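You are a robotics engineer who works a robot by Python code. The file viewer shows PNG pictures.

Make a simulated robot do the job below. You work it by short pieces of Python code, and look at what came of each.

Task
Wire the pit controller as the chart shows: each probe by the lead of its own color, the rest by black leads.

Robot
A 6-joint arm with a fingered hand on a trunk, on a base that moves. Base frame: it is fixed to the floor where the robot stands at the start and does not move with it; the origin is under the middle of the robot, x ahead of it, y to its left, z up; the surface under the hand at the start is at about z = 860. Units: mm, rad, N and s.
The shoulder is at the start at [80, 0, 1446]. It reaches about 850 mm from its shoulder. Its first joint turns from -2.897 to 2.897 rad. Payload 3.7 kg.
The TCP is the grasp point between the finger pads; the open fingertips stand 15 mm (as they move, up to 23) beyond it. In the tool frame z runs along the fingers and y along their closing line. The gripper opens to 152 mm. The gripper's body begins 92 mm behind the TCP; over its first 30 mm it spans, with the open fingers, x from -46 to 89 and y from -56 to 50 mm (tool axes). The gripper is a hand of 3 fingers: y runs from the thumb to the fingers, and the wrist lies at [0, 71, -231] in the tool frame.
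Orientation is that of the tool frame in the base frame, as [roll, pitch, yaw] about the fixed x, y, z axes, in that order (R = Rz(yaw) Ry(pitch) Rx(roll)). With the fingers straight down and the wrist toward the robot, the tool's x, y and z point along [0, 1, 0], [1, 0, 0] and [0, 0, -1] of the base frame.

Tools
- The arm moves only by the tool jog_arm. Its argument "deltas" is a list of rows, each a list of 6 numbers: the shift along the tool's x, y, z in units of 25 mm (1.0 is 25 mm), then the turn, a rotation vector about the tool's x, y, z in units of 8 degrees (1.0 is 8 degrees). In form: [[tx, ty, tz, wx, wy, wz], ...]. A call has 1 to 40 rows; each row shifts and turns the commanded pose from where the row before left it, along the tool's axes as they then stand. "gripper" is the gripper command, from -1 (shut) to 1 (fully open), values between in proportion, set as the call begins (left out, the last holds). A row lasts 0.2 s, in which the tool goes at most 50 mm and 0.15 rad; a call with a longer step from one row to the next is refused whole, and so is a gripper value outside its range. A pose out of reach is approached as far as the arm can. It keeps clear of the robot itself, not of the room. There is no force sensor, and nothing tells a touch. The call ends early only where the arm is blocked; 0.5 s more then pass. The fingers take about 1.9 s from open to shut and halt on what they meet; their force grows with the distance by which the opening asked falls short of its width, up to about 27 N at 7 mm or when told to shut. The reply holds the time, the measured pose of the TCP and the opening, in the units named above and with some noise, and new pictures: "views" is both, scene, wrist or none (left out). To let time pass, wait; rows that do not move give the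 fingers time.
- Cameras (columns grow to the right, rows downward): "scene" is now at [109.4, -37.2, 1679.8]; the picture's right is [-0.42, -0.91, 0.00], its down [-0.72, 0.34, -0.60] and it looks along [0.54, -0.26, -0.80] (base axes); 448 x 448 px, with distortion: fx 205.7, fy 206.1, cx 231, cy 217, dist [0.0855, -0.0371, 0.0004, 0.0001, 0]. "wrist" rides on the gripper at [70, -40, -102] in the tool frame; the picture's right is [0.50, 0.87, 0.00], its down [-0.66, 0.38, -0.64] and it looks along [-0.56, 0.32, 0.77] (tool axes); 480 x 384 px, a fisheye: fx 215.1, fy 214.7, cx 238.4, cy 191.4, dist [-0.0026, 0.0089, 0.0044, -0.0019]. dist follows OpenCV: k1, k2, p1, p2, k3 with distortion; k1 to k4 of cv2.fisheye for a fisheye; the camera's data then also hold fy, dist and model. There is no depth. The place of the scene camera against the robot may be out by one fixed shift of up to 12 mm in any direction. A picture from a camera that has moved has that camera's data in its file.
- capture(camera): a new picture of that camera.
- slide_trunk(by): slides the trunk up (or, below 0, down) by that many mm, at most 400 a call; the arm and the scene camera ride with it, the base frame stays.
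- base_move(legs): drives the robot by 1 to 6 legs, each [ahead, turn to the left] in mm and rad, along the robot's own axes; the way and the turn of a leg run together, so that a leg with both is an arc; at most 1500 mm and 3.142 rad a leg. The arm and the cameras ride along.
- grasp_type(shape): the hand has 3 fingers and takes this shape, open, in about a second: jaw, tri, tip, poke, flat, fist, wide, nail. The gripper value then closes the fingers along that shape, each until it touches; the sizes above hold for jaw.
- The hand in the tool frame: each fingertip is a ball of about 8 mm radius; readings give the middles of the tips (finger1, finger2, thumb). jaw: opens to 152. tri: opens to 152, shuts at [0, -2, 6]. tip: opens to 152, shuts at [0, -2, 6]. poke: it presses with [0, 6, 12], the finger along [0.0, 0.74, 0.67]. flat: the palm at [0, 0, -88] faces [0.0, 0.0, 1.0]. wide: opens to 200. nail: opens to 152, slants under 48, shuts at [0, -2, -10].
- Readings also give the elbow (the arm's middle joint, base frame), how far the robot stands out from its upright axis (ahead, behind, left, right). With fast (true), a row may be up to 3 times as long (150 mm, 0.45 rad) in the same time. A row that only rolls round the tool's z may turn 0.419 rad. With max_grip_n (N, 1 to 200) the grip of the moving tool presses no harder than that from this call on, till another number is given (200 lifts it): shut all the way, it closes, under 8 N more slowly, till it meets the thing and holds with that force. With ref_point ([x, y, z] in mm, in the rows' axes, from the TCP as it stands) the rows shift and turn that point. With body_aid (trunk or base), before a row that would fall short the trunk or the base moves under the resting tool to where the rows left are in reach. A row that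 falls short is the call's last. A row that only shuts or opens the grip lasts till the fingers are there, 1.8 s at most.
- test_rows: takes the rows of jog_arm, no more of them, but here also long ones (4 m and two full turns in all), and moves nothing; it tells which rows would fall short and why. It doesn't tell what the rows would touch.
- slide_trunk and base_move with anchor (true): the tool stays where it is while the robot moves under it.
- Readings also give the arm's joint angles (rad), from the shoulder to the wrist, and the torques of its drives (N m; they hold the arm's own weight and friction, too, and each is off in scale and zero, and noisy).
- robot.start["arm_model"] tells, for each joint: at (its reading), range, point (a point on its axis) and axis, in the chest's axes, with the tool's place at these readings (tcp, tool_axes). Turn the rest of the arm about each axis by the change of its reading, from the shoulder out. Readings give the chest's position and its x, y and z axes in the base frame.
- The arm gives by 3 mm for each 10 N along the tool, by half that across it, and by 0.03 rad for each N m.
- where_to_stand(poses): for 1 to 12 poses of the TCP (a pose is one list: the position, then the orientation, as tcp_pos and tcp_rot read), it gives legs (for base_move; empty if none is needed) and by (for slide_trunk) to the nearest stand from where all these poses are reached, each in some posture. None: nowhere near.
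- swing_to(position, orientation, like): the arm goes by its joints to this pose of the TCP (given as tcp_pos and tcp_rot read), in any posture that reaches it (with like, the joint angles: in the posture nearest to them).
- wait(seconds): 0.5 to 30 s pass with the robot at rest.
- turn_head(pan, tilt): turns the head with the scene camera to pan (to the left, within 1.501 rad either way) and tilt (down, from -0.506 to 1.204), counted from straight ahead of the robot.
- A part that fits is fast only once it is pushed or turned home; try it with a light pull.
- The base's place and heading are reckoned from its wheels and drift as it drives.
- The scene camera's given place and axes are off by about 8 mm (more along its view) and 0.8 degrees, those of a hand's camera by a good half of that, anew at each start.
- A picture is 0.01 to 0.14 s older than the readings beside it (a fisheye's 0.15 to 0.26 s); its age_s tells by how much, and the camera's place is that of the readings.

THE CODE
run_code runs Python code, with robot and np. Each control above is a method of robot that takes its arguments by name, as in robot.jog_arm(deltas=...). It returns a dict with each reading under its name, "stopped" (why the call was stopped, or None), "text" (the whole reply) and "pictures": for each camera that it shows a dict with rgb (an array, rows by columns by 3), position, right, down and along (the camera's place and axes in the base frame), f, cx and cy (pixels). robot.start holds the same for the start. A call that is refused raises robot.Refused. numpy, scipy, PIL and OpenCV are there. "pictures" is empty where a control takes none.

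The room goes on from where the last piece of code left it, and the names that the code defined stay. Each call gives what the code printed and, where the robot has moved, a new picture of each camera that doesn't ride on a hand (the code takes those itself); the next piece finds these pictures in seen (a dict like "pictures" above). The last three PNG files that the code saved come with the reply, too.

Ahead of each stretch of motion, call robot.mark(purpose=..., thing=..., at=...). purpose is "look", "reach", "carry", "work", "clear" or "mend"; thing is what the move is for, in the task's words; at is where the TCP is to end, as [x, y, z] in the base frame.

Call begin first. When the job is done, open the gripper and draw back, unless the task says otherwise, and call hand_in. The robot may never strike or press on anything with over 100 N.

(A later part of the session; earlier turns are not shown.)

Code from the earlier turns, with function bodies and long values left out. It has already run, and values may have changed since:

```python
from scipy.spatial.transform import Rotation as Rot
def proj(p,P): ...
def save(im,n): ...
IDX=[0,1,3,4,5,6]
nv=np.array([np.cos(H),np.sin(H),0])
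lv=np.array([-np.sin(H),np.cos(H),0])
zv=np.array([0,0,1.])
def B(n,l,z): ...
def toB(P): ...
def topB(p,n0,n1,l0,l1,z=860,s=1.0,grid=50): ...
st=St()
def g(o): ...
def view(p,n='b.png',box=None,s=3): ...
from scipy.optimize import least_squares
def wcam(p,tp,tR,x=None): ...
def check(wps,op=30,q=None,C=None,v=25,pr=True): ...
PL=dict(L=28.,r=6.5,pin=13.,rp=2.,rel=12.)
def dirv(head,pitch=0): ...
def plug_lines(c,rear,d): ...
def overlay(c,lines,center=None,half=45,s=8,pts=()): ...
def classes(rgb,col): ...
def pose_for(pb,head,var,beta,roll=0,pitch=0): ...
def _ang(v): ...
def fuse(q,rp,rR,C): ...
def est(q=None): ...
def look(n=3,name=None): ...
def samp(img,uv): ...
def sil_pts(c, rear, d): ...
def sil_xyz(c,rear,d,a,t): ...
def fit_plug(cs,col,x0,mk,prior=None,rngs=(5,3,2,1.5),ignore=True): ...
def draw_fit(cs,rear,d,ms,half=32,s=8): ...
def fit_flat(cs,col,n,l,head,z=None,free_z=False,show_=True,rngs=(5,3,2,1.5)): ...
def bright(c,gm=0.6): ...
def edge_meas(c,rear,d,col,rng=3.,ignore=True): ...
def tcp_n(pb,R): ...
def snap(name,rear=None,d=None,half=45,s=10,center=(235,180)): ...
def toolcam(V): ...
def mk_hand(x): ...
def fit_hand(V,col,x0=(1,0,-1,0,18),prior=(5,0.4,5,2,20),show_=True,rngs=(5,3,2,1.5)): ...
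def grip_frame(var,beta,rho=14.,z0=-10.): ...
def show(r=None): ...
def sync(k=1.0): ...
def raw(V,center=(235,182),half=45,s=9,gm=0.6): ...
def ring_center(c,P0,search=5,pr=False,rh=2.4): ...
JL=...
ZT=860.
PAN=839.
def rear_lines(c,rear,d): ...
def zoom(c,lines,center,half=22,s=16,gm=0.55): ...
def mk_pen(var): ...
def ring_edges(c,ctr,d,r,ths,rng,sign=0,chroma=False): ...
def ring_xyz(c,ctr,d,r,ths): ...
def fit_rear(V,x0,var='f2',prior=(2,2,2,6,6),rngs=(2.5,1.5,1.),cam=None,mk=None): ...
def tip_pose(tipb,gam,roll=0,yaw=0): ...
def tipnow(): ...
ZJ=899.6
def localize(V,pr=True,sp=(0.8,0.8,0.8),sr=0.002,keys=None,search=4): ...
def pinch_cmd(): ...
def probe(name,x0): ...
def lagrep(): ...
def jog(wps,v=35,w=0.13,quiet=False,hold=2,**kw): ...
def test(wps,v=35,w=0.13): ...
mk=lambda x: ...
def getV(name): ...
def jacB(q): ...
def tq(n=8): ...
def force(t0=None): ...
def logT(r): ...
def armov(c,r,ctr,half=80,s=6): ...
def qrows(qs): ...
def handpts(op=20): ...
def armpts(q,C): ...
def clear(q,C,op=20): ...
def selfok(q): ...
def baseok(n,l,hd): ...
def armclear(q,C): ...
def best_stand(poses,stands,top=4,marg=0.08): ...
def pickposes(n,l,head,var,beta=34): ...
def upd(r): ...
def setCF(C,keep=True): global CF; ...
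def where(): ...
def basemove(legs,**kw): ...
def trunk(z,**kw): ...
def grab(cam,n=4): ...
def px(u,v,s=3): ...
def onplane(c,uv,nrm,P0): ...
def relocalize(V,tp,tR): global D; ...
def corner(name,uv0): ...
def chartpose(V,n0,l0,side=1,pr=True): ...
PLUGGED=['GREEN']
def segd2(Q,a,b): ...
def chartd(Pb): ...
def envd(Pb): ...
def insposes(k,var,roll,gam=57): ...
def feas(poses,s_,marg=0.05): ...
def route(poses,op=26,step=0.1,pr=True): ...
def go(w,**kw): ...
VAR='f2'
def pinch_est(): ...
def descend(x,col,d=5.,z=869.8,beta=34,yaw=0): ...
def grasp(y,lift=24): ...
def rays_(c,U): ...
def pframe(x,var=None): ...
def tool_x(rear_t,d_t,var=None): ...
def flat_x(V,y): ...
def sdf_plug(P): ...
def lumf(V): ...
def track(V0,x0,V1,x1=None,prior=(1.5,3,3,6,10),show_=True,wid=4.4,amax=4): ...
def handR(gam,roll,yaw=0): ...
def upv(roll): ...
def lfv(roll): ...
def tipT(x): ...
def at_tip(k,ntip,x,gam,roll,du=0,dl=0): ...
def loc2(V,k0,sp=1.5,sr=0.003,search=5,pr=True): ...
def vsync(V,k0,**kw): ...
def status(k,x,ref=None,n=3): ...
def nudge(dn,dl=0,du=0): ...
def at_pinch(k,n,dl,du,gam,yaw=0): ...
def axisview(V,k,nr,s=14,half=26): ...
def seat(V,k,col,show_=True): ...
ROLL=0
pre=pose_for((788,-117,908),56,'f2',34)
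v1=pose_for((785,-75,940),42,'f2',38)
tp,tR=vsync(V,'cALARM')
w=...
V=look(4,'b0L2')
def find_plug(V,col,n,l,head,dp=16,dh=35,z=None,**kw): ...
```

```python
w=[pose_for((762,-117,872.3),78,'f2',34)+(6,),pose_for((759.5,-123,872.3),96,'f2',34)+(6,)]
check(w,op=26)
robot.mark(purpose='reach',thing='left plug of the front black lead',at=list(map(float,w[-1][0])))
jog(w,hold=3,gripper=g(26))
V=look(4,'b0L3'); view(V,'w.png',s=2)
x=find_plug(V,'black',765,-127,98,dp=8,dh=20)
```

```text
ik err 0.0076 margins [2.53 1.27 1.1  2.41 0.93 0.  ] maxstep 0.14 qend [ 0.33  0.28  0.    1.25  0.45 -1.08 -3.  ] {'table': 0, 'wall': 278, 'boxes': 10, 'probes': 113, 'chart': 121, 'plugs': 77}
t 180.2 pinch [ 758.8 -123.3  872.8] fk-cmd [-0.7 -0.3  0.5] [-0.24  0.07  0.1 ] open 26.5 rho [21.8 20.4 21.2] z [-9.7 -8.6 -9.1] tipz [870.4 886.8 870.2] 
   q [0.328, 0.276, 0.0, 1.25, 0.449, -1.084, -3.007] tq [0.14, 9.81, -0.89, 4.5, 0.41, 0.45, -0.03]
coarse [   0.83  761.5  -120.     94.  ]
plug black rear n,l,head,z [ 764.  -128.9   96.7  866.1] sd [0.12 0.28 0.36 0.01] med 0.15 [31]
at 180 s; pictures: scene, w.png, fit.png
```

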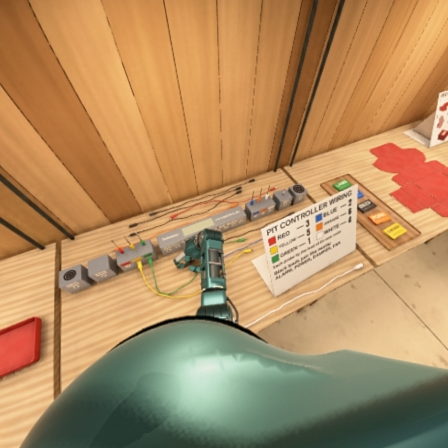

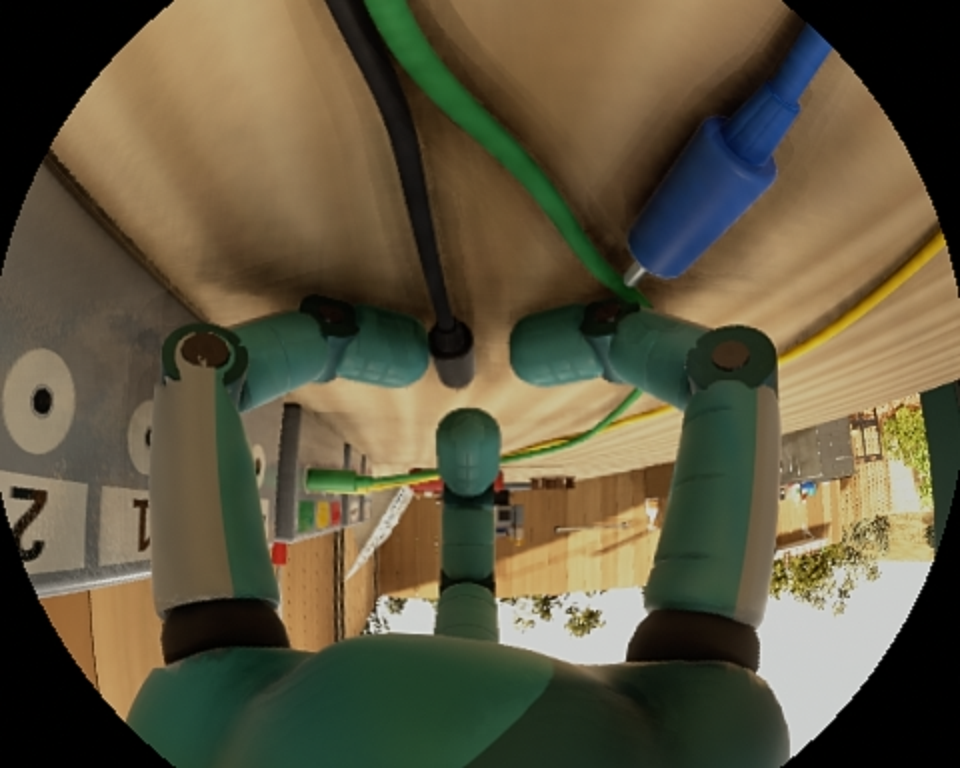

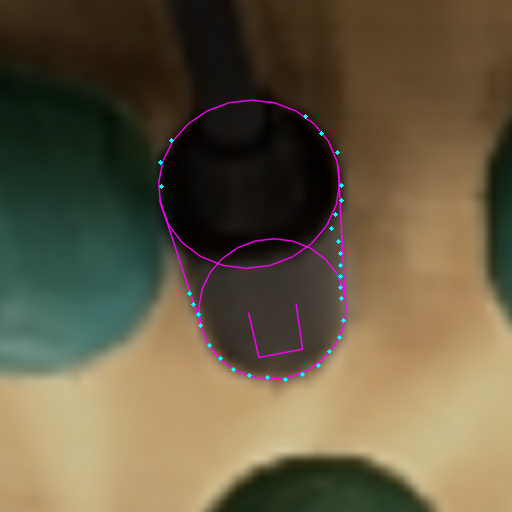

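```python
def settle(x,col,d=5.5,z=869.8,yaw=0):
    sync(); hd=x[2]; pb=np.array([x[0]+d*np.cos(np.radians(hd)),x[1]+d*np.sin(np.radians(hd))])
    jog([pose_for((*pb,z),hd+yaw,VAR,34)+(3,)],hold=3)
    V=look(6,'down'); y=fit_flat(V,col,x[0],x[1],hd,free_z=True,rngs=(4,3,2,1.5)); pe=pinch_est(); dd=pe[:2]-y[:2]; h=np.radians(y[2])
    print('pinch ahead of rear %.1f, left %.1f, above axis %.1f'%(dd@[np.cos(h),np.sin(h)],dd@[-np.sin(h),np.cos(h)],pe[2]-y[3]))
    return V,y
Vs=getV('y seat'); xs=fit_flat(Vs,'black',796,-122,89,rngs=(6,4,2,1.5)); 
d_=dirv(xs[2]); R0=B(xs[0],xs[1],xs[3])
marks=[np.array([R0+(28+a)*d_+4*zv,R0+(28+a)*d_+7*zv]) for a in(0,5,10,15)]
save(overlay(bright(Vs,0.7),plug_lines(Vs,R0,d_)[:4]+marks,center=proj(Vs,R0+25*d_),half=25,s=16),'z0.png')
Vd,y=settle(x,'black',yaw=-1.5); save(raw(Vd,half=45,s=9,gm=0.5),'z.png')
```

```text
plug black rear n,l,head,z [ 794.6 -122.4   86.8  866.1] sd [0.36 0.22 1.11 0.01] med 0.45 [34]
t 181.6 pinch [ 762.6 -125.1  871.5] fk-cmd [-0.7 -1.6  1.7] [-0.16  0.11 -0.17] open 26.4 rho [20.7 20.4 21.7] z [ -9.4  -8.6 -10. ] tipz [869.2 885.6 869.3] 
   q [0.328, 0.286, 0.0, 1.229, 0.443, -1.066, -2.993] tq [-0.42, 9.26, -0.71, 3.56, -0.08, 0.91, -0.15]
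plug black rear n,l,head,z [ 765.9 -129.8   97.5  865.9] sd [0.11 0.79 0.31 0.24] med 0.12 [36]
pinch ahead of rear 5.1, left 2.7, above axis 5.6
at 182 s; pictures: scene, z0.png, fit.png, z.png
```

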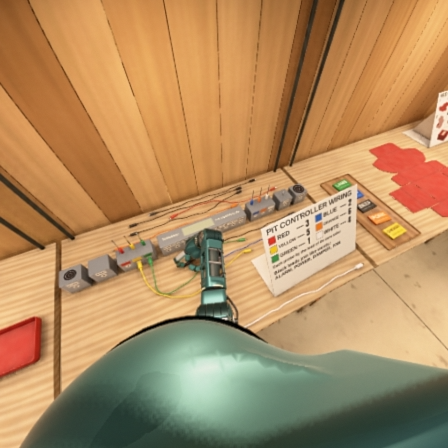

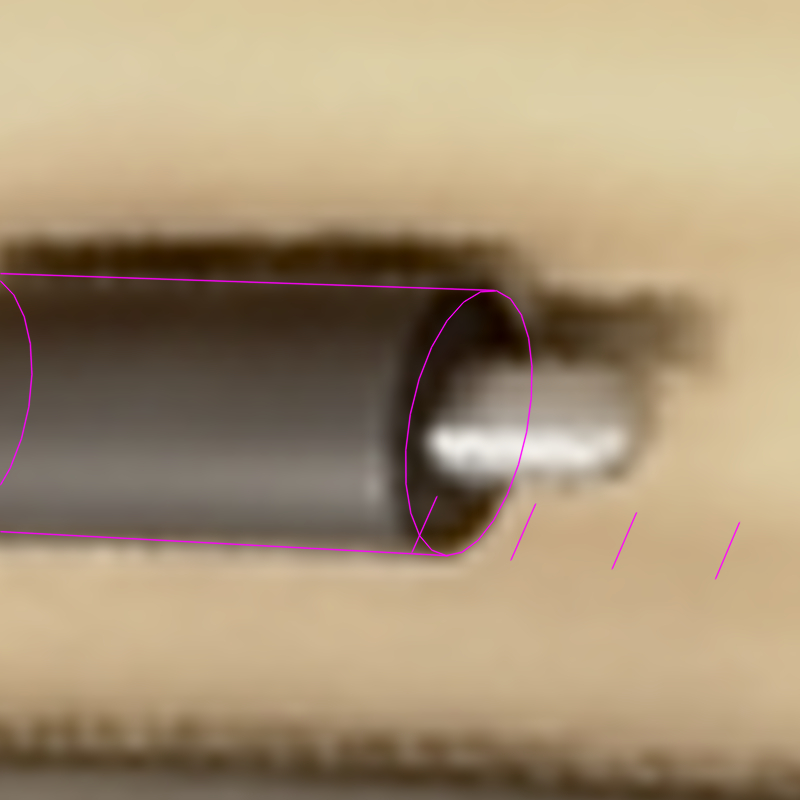

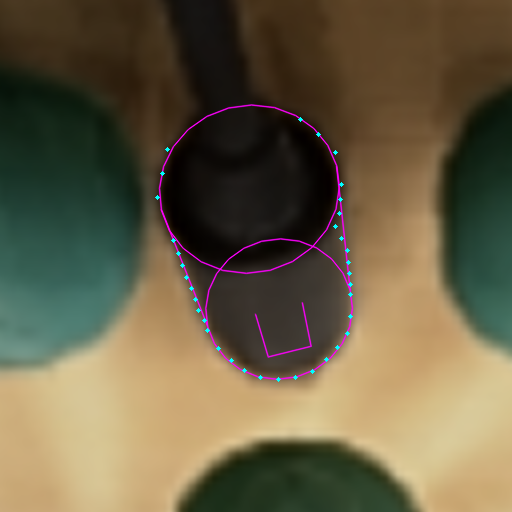

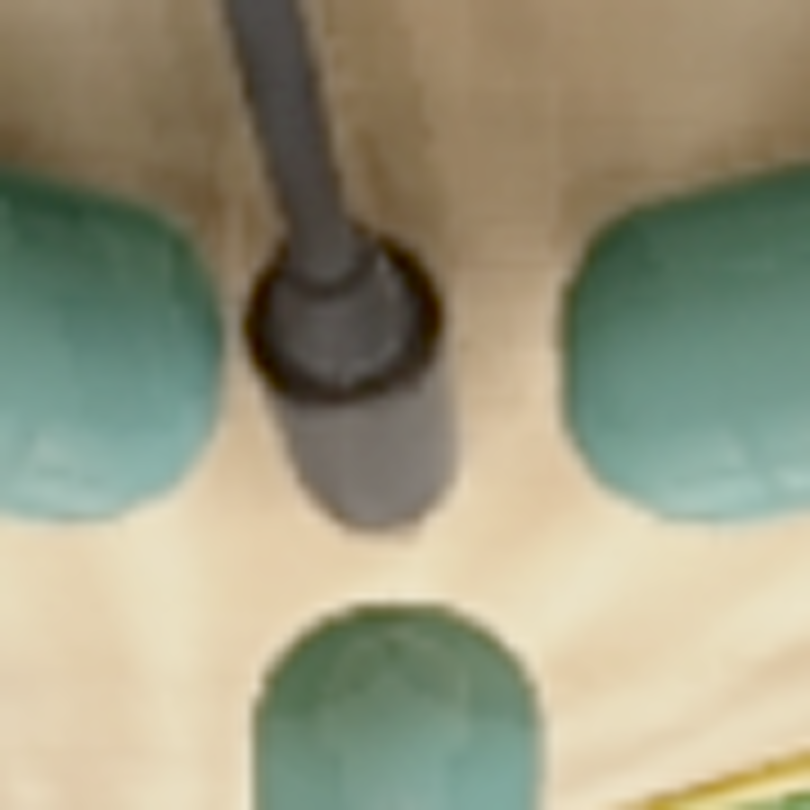

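```python
ABOVE=6.6; DGRIP=5.7
def downfit(V,col,x):
    pe=toB(V['tp']+V['tR']@grip_frame(VAR,0)[0]); y=fit_flat(V,col,x[0],x[1],x[2],z=pe[2]-ABOVE,rngs=(4,3,2,1.5)); dd=pe[:2]-y[:2]; h=np.radians(y[2])
    e=np.array([dd@[np.cos(h),np.sin(h)],dd@[-np.sin(h),np.cos(h)]]); print('pinch ahead of rear %.1f, left %.1f'%tuple(e)); return y,e
def grasp(y,e,lift=24,dg=None):
    h=np.radians(y[2]); fw=B(np.cos(h),np.sin(h),0); lf=B(-np.sin(h),np.cos(h),0); sh=((dg or DGRIP)-e[0])*fw-e[1]*lf
    if np.linalg.norm(sh)>1.6: jog([(st.cp+sh*0.5+zv*2.5,st.cR,5),(st.cp+sh+zv*1.5,st.cR,5),(st.cp+sh,st.cR,5)],hold=0,quiet=True); sh=sh*0
    jog([(st.cp+sh-zv*1.0,st.cR,0.7)],hold=3,gripper=g(3),max_grip_n=5,quiet=True); print('closed',st.r['opening'],st.tips.ravel())
    jog([(st.cp+zv*lift,st.cR,8)],hold=0,quiet=True); print('lifted',st.r['opening'])
    jog([],hold=3,gripper=-1,max_grip_n=22)
    return look(4,'held')
y,e=downfit(Vd,'black',y); x0=flat_x(Vd,y); REF=(Vd,x0); print(x0.round(1))
V=grasp(y,e)
xt,im=track(*REF,V,np.array([-3.2,0,-4.5,0,36])); save(im,'fit.png'); view(V,'w.png',s=2)
```

```text
plug black rear n,l,head,z [ 765.8 -126.5   97.8  864.9] sd [0.15 0.46 0.4  0.01] med 0.19 [35]
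pinch ahead of rear 1.8, left 3.0
[-1.7 -3.1 -6.6  2.8 33.9]
closed 13.2 [ 13.    8.4 -10.7  -8.    5.5 -11.6   0.3 -14.7 -10.1]
lifted 12.6
t 186.3 pinch [ 765.6 -120.4  892.2] fk-cmd [-0.2 -1.2 -0.5] [ 0.23 -0.   -0.14] open 9.9 rho [14.4  4.  14.5] z [ -9.5 -16.8  -9.8] tipz [891.8 904.  892.1] 
   q [0.319, 0.279, 0.0, 1.316, 0.429, -1.136, -2.946] tq [0.01, 10.28, -0.88, 4.82, 0.45, 0.47, 0.01]
track [-1.41 -0.38 -5.89  0.2  34.79] ncc [0.72 0.72] tip(tool) [-19.66  11.08  17.71]
at 188 s; pictures: scene, fit.png, w.png
```

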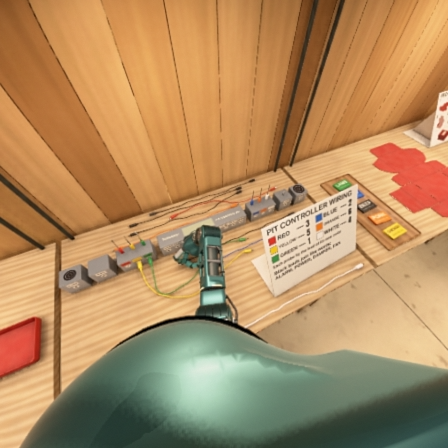

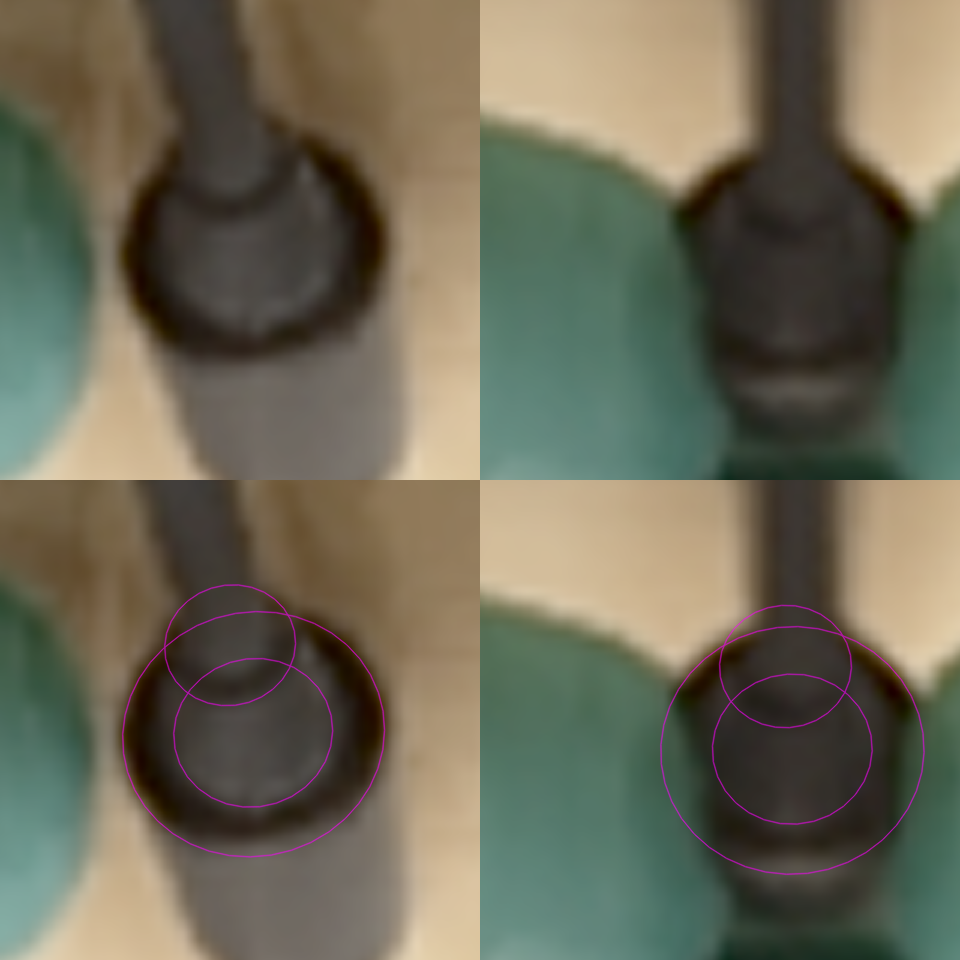

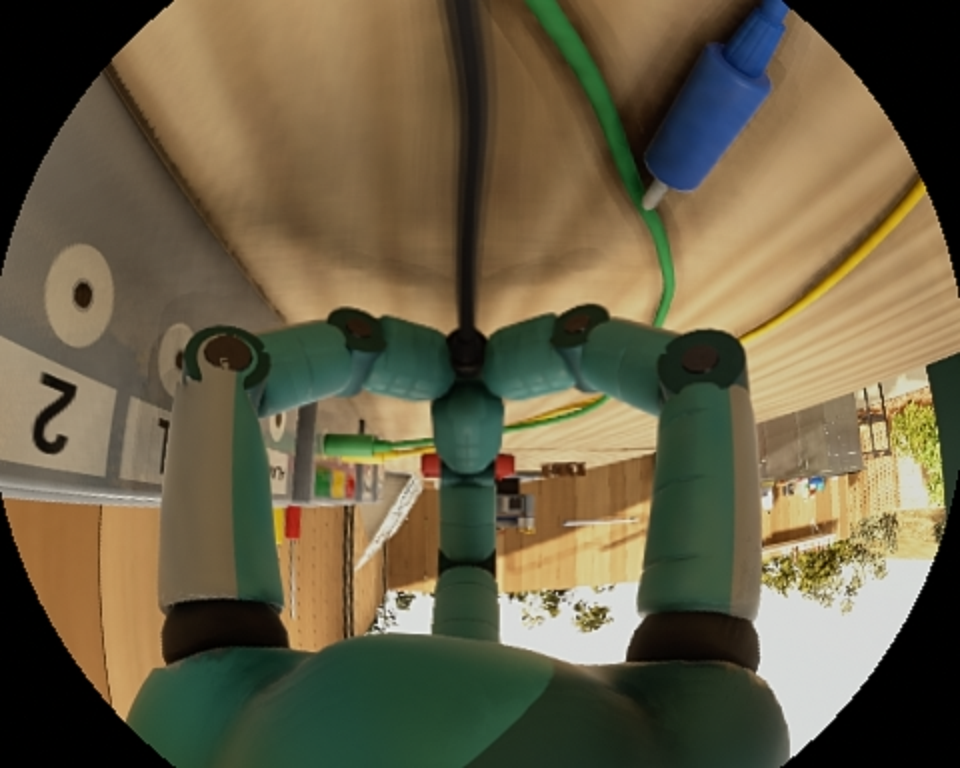

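```python
v1=pose_for((765,-95,940),88,'f2',34); v2=pose_for((765,80,1000),82,'f2',36); v3=pose_for((765,275,1085),70,'f2',40)
w,cl=route([v1,v2,v3],op=10)
robot.mark(purpose='carry',thing='black lead plug to the POWER box',at=list(map(float,v3[0])))
go(w,hold=3)
S=grab('scene',6); save(topB(S,560,1130,-800,340,z=865,s=1.3),'t.png')
V=look(3,'b0 carry'); xt,im=track(*REF,V,xt); save(im,'fit.png')
```

```text
rows 14 qend [-0.72  0.5   0.    1.67 -0.37 -1.62 -1.47] {'table': 46, 'wall': 277, 'boxes': 11, 'probes': 54, 'chart': 133, 'plugs': 60} selfok True
test(14 rows): every row is in reach
t 192.2 pinch [ 763.3  273.5 1086. ] fk-cmd [-1.7 -1.5  1.1] [0.37 0.21 0.02] open 9.4 rho [12.9  6.2 11.7] z [-11.  -12.8 -12.1] tipz [1087.3 1096.7 1088.3] 
   q [-0.717, 0.496, 0.0, 1.679, -0.363, -1.62, -1.471] tq [-0.34, 12.68, -0.46, 4.82, -0.12, 0.76, 0.02]
track [ 0.08  0.65 -4.67 -4.6  41.26] ncc [0.78 0.67] tip(tool) [-19.6    8.22  20.85]
at 192 s; pictures: scene, t.png, fit.png
```

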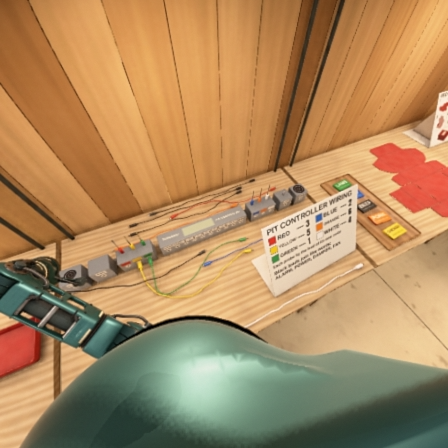

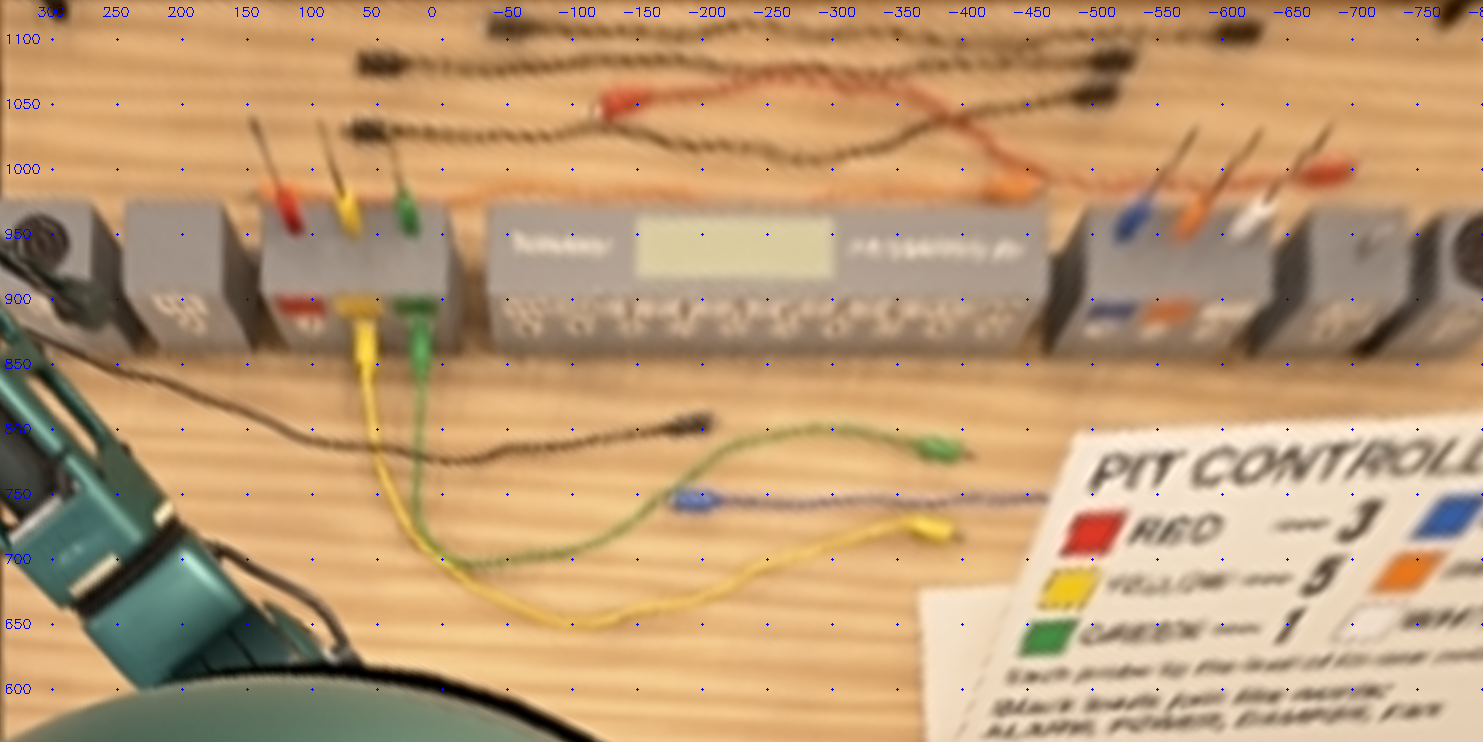

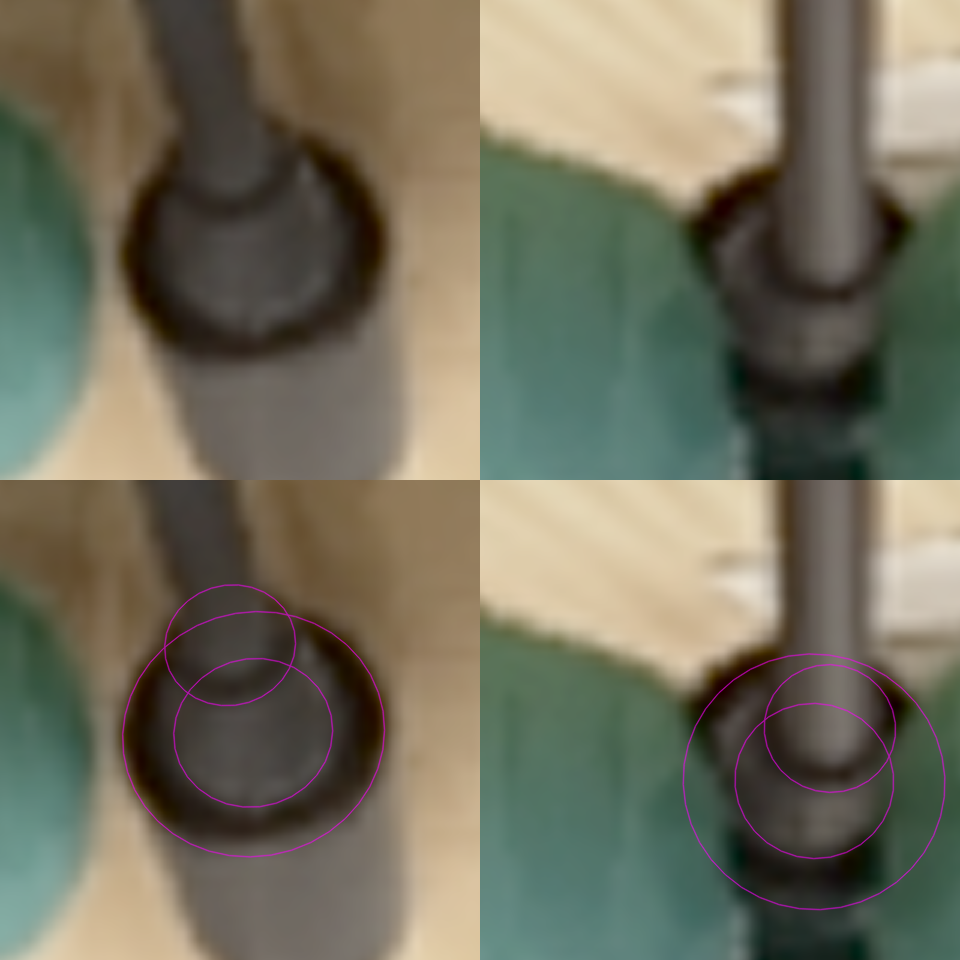

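```python
TIPL=37.5
def tipT(x): r_,d_=mk_pen(VAR)(x); return r_+TIPL*d_
def status(k,x,ref=None,n=3):
    V=look(n,'ins'); tp,tR=loc2(V,k,pr=False,sp=2.5); pin=toB(tp+tR@grip_frame(VAR,0)[0]); im=None
    if ref is not None: x,im=track(ref[0],ref[1],V,x,prior=(1,2,2,4,8))
    r_,d_=mk_pen(VAR)(x); J=B(0,JL[k],ZJ); U=np.array([nv,lfv(ROLL),upv(ROLL)]); dB=U@(tR@d_)
    print('  pinch',(U@(B(*pin)-J)).round(1),'tip',(U@(tp+tR@(r_+TIPL*d_)-J)).round(1),'pitch %.1f yaw %.1f'%(np.degrees(np.arcsin(dB[2])),np.degrees(np.arcsin(dB[1]))),'lag',(U@(tp-st.cp)).round(1),'tips',st.tips.ravel())
    return V,x,im
ROLL=0; xh=np.array([0.5,0.6,-4.7,0,42.])
hov=at_tip('POWER',827,xh,48,ROLL)
v1=pose_for((745,215,975),35,'f2',44); v2=pose_for((765,180,920),5,'f2',47)
w,cl=route([v1,v2,hov],op=10)
robot.mark(purpose='carry',thing='black lead plug to the POWER box',at=list(map(float,hov[0])))
go(w,hold=3,max_grip_n=10)
V=look(5,'b0 hov'); tp,tR=vsync(V,'POWER',sp=2.5,search=6); view(V,'w.png',s=2)
xt,im=track(*REF,V,xt); save(im,'fit.png')
```

```text
rows 13 qend [-0.82  0.51  0.    0.87 -0.7  -1.58  0.08] {'table': 27, 'wall': 286, 'boxes': 19, 'probes': 94, 'chart': 359, 'plugs': 76} selfok True
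test(13 rows): every row is in reach
t 195.9 pinch [788.  172.3 900.8] fk-cmd [-0.7 -1.1  0.4] [0.36 0.31 0.04] open 9.9 rho [12.1  8.1 13.4] z [-10.6 -12.7 -10.1] tipz [901.9 913.8 900.8] 
   q [-0.813, 0.501, 0.0, 0.887, -0.689, -1.583, 0.072] tq [-0.52, 12.32, -0.71, 4.37, -0.67, 0.07, 0.01]
loc2 [0.89 0.58 0.3 ] [-0.01  0.    0.02] [('cALARM', [0.1, 0.0])]
base [ 265.2  -86.2 1445.5] hd -0.7
track [ 1.59  0.27 -7.29 -5.78 37.8 ] ncc [0.65 0.72] tip(tool) [-21.37   7.82  22.04]
at 196 s; pictures: scene, w.png, fit.png
```

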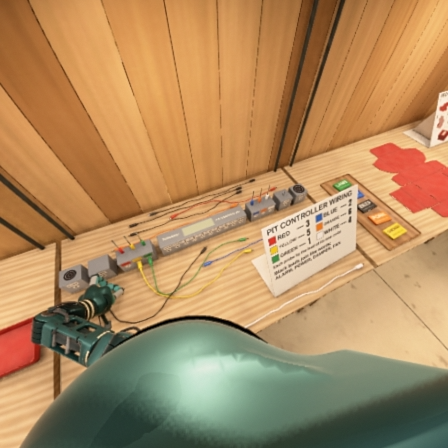

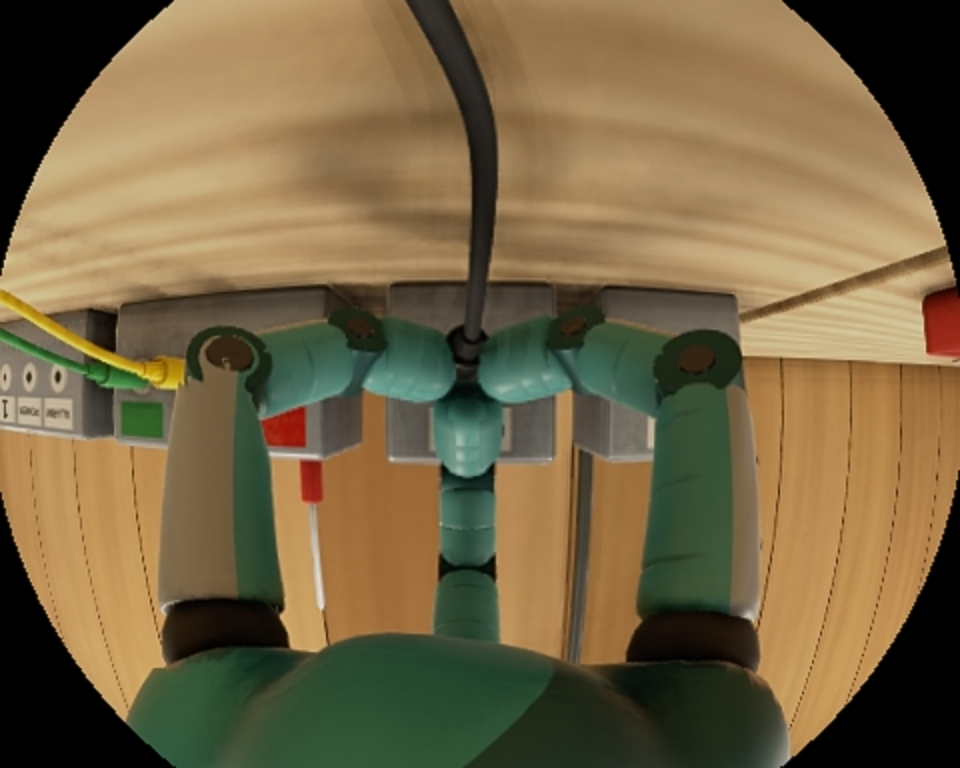

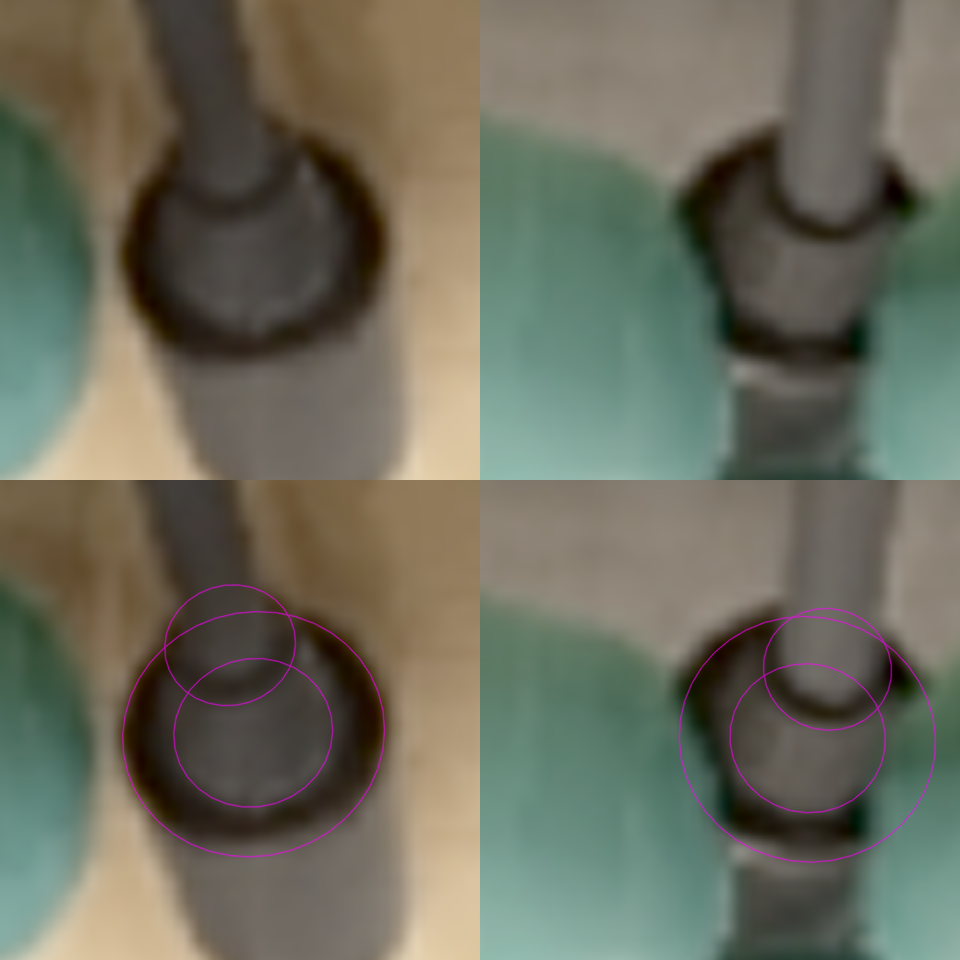

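```python
w=[pose_for((765,174,890),0,'f2',40)+(18,),pose_for((752,174,878),0,'f2',35)+(10,),pose_for((752,174,872.5),0,'f2',34)+(4,)]
check(w,op=10)
robot.mark(purpose='mend',thing='black plug, slipping in the fingers',at=list(map(float,w[-1][0])))
jog(w,hold=1,quiet=True)
jog([(st.cp,st.cR),(st.cp,st.cR),pose_for((759,174,869.8),0,'f2',34)+(4,)],hold=3,gripper=g(26))
Vd=look(6,'down'); x=find_plug(Vd,'black',754,174,-5,dp=9,dh=16); y,e=downfit(Vd,'black',x); save(raw(Vd,half=45,s=9,gm=0.5),'z.png')
```

```text
ik err 0.0001 margins [2.05 1.62 0.77 2.22 0.32 2.96] maxstep 0.06 qend [-0.8   0.54  0.    0.81 -0.53 -1.67 -0.04] {'table': 3, 'wall': 295, 'boxes': 28, 'probes': 100, 'chart': 387, 'plugs': 83}
t 200.3 pinch [758.8 174.7 871.3] fk-cmd [-0.2  0.8  1.5] [-0.02 -0.12  0.17] open 26.8 rho [20.5 20.8 20.6] z [ -8.7 -10.3 -11.1] tipz [868.  887.1 870.2] 
   q [-0.792, 0.574, 0.0, 0.74, -0.538, -1.63, -0.033] tq [0.35, 11.73, -0.91, 3.57, -0.42, 0.16, -0.05]
coarse [  0.89 755.5  171.    -5.  ]
plug black rear n,l,head,z [743.8 173.3  -6.  866.1] sd [0.39 0.11 0.31 0.01] med 0.17 [32]
plug black rear n,l,head,z [748.5 173.   -5.7 864.7] sd [0.29 0.1  0.34 0.01] med 0.14 [32]
pinch ahead of rear 10.1, left 2.8
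at 200 s; pictures: scene, fit.png, z.png
```

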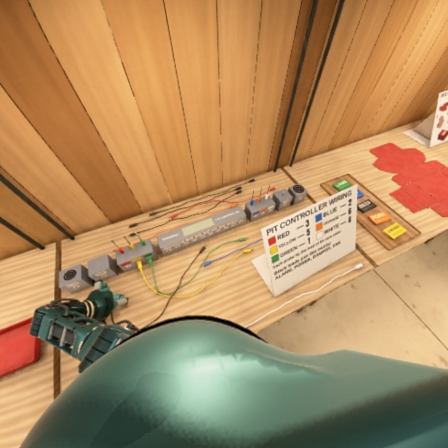

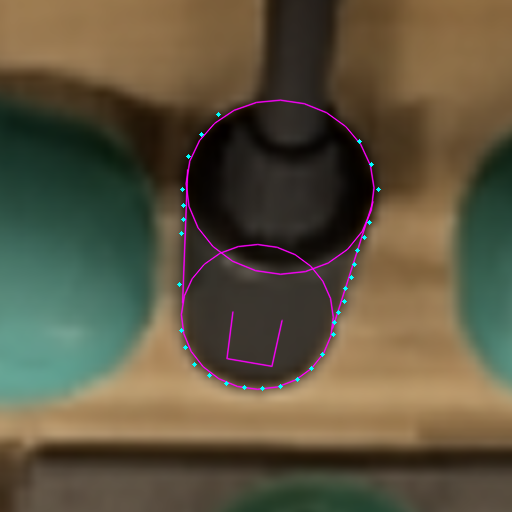

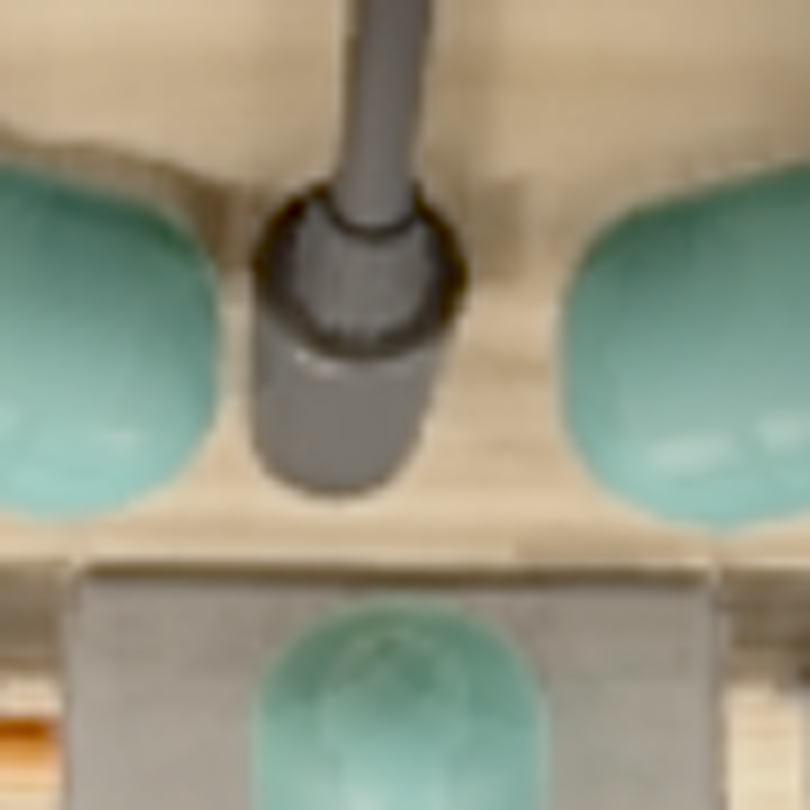

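```python
DGRIP=7.5
def grasp(y,e,lift=24,dg=None,gn=12):
    h=np.radians(y[2]); fw=B(np.cos(h),np.sin(h),0); lf=B(-np.sin(h),np.cos(h),0); sh=((dg or DGRIP)-e[0])*fw-e[1]*lf
    pn,G=grip_frame(VAR,34); d=toB(est()[1]@G[:,0]); dy=(y[2]-np.degrees(np.arctan2(d[1],d[0]))+180)%360-180
    R=Rot.from_euler('z',np.radians(dy)).as_matrix()@st.cR if abs(dy)>1.2 else st.cR; p=st.cp+st.cR@pn-R@pn+sh
    if np.linalg.norm(sh)>1.6 or abs(dy)>2.5: jog([((st.cp+p)/2+zv*2.5,R,5),(p+zv*1.5,R,5),(p,R,5)],hold=1,quiet=True)
    jog([(p-zv*1.0,R,0.7)],hold=3,gripper=g(3),max_grip_n=5,quiet=True); print('closed',st.r['opening'],st.tips.ravel(),pinch_est().round(1))
    jog([(st.cp+zv*lift,st.cR,8)],hold=0,quiet=True); print('lifted',st.r['opening'])
    jog([],hold=2,gripper=-1,max_grip_n=gn)
    return look(4,'held')
x0=flat_x(Vd,y); REF=(Vd,x0); print(x0.round(1))
robot.mark(purpose='reach',thing='left plug of the front black lead',at=list(map(float,st.cp)))
V=grasp(y,e)
xt,im=track(*REF,V,np.array([-6,0,-4.2,0,37])); save(im,'fit.png'); view(V,'w.png',s=2)
```

```text
[-10.3  -1.7  -6.6  -5.9  34.1]
closed 12.8 [ 12.9   8.1 -10.6  -9.    4.7 -12.3  -0.2 -13.5  -9.8] [757.2 173.8 870.6]
lifted 12.0
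t 204.3 pinch [756.2 172.2 892.7] fk-cmd [0.1 0.7 0. ] [-0.05 -0.49  0.06] open 9.9 rho [15.2  7.4 13.5] z [ -9.6 -13.9  -9.8] tipz [891.5 904.1 892.8] 
   q [-0.798, 0.567, 0.0, 0.838, -0.513, -1.758, 0.019] tq [-0.42, 13.08, -0.41, 4.13, -0.4, -0.09, 0.03]
track [-5.56  0.34 -5.17  0.45 35.48] ncc [0.78 0.93] tip(tool) [-16.35  10.21  15.07]
at 206 s; pictures: scene, fit.png, w.png
```

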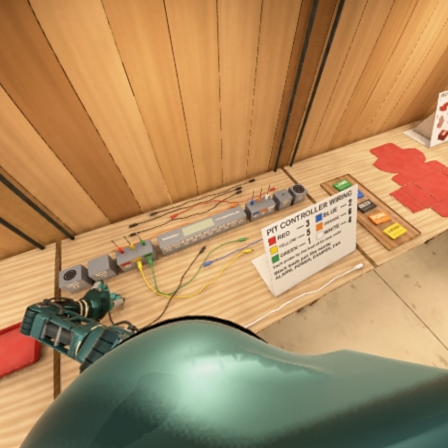

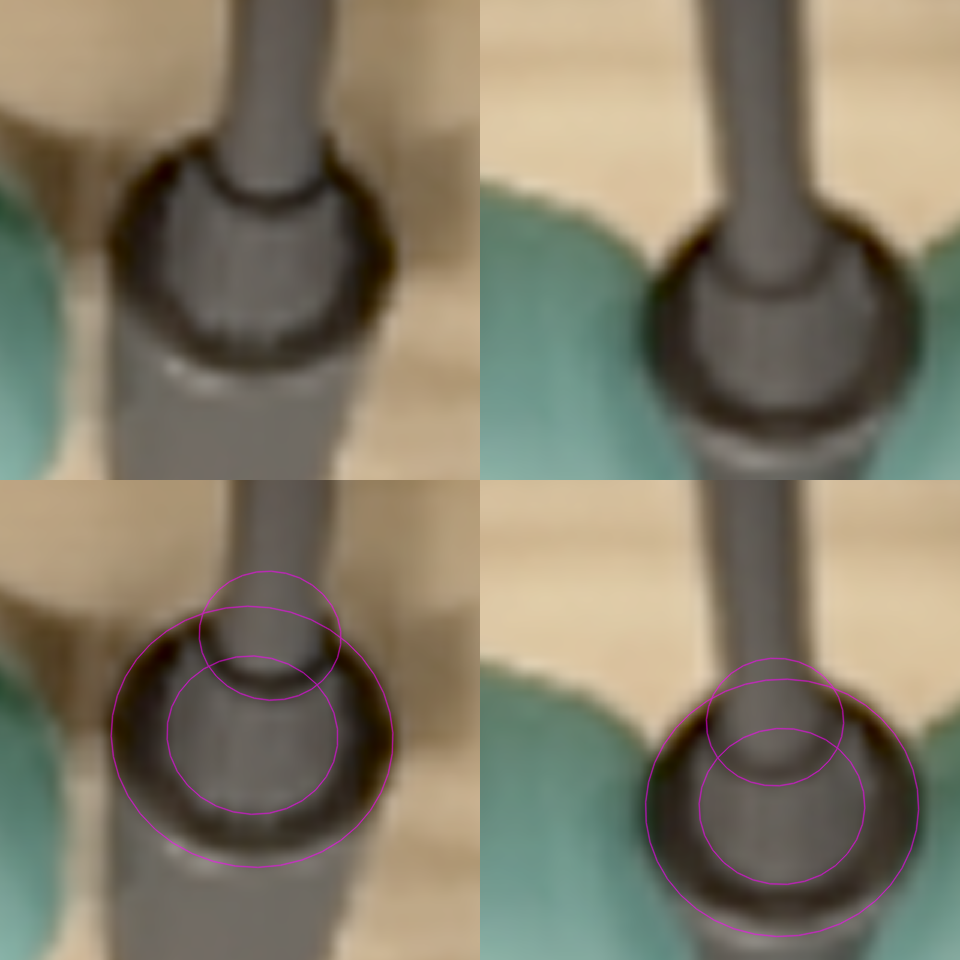

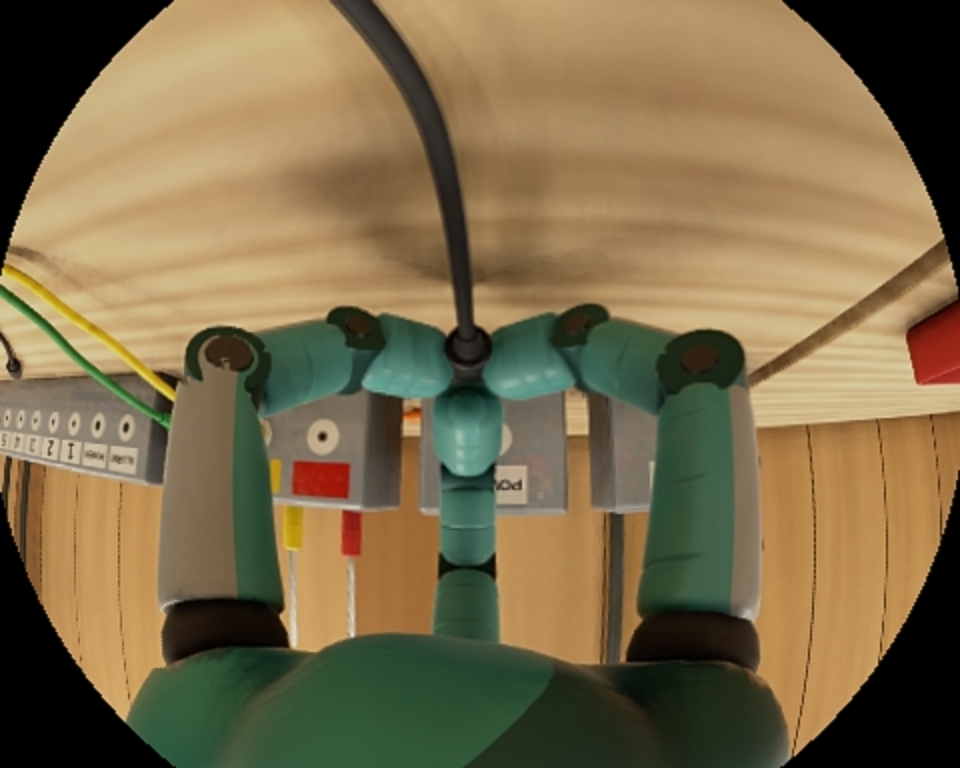

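```python
def loc2(V,k0,sp=1.5,sr=0.003,search=5,pr=True,own=False):
    obs=[]
    for k in JL:
        if k in PLUGGED or (k==k0 and not own) or abs(JL[k]-JL[k0])>330: continue
        P0=B(PAN,JL[k],ZJ); u=proj(V,P0)
        if np.hypot(u[0]-238,u[1]-191)>228 or not(8<u[1]<376) or abs((P0-V['position'])@lv)>2.0*abs((P0-V['position'])@nv): continue
        P,ncc,vis,rms=ring_center(V,P0,search=search,rh=3.2 if k[-3:] in('ARM','WER','PER','FAN') else 2.5)
        if ncc>0.70 and vis>0.65 and rms<9: obs.append((k,P0,proj(V,P),0.12+0.0015*abs(JL[k]-JL[k0])))
    def pose(x): return V['tp']+B(*x[:3]),Rot.from_rotvec(x[3:]).as_matrix()@V['tR']
    s=least_squares(lambda x:np.concatenate([(proj(wcam(V,*pose(x)),P0)-uv)/sg for k,P0,uv,sg in obs]+[x[:3]/sp,x[3:]/sr]),np.zeros(6),loss='soft_l1',x_scale=[1,1,1,.002,.002,.002])
    c=wcam(V,*pose(s.x))
    if pr or len(obs)<2: print('loc2',s.x[:3].round(2),np.degrees(s.x[3:]).round(2),[(k,(proj(c,P0)-uv).round(1).tolist()) for k,P0,uv,sg in obs])
    return pose(s.x)
ROLL=15; xh=xt.copy(); GAM0=44
pre=at_tip('POWER',825,xh,GAM0,ROLL,du=24)
check([pre,at_tip('POWER',836,xh,GAM0,ROLL),at_pinch('POWER',818,0,1.2,57)],op=10)
robot.mark(purpose='carry',thing='black lead plug to the POWER box',at=list(map(float,pre[0])))
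go([pre+(18,)],hold=3,quiet=True)
V=look(4,'pre'); vsync(V,'POWER',sp=2.5,own=True); view(V,'w.png',s=2)
xt,im=track(*REF,V,xt,prior=(1,2,2,4,8))
jog([at_tip('POWER',835.5,xt,GAM0,ROLL)+(9,)],hold=3,quiet=True)
V,xt,im=status('POWER',xt,REF,n=5); loc2(V,'POWER'); T0q=np.array(st.r['joint torques'])[IDX]; save(im,'fit.png'); view(V,'w2.png',s=2)
```

```text
ik err 0.0001 margins [2.09 1.52 0.95 2.22 0.26 2.8 ] maxstep 0.11 qend [-0.74  0.4   0.    1.   -0.64 -1.33  0.2 ] {'table': 16, 'wall': 263, 'boxes': -2, 'probes': 68, 'chart': 355, 'plugs': 65}
test(3 rows): every row is in reach
loc2 [-0.99 -0.1  -0.41] [-0.03  0.01 -0.  ] [('ALARM', [0.0, -0.0]), ('cALARM', [-0.0, 0.0]), ('cPOWER', [0.0, 0.0])]
base [ 264.2  -86.2 1445.5] hd -0.7
track [-5.54  0.28 -4.94  0.43 33.43] ncc [0.86 0.89] tip(tool) [-17.27  10.66  13.93]
loc2 [ 0.77  0.49 -0.21] [ 0.   -0.    0.02] [('cALARM', [0.0, -0.0])]
track [-5.57  0.26 -5.53  1.1  32.83] ncc [0.84 0.89] tip(tool) [-16.96  11.01  14.12]
  pinch [803.6  -1.2  -0.6] tip [836.   -0.3   0.1] pitch 11.1 yaw 0.8 lag [ 0.5 -0.8  0.4] tips [ 11.6   7.  -10.6  -5.1   3.  -14.7  -0.5 -11.3  -9.9]
loc2 [ 0.65  0.41 -0.17] [ 0.01 -0.    0.04] [('cALARM', [0.1, -0.0])]
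at 210 s; pictures: scene, w.png, fit.png, w2.png
```

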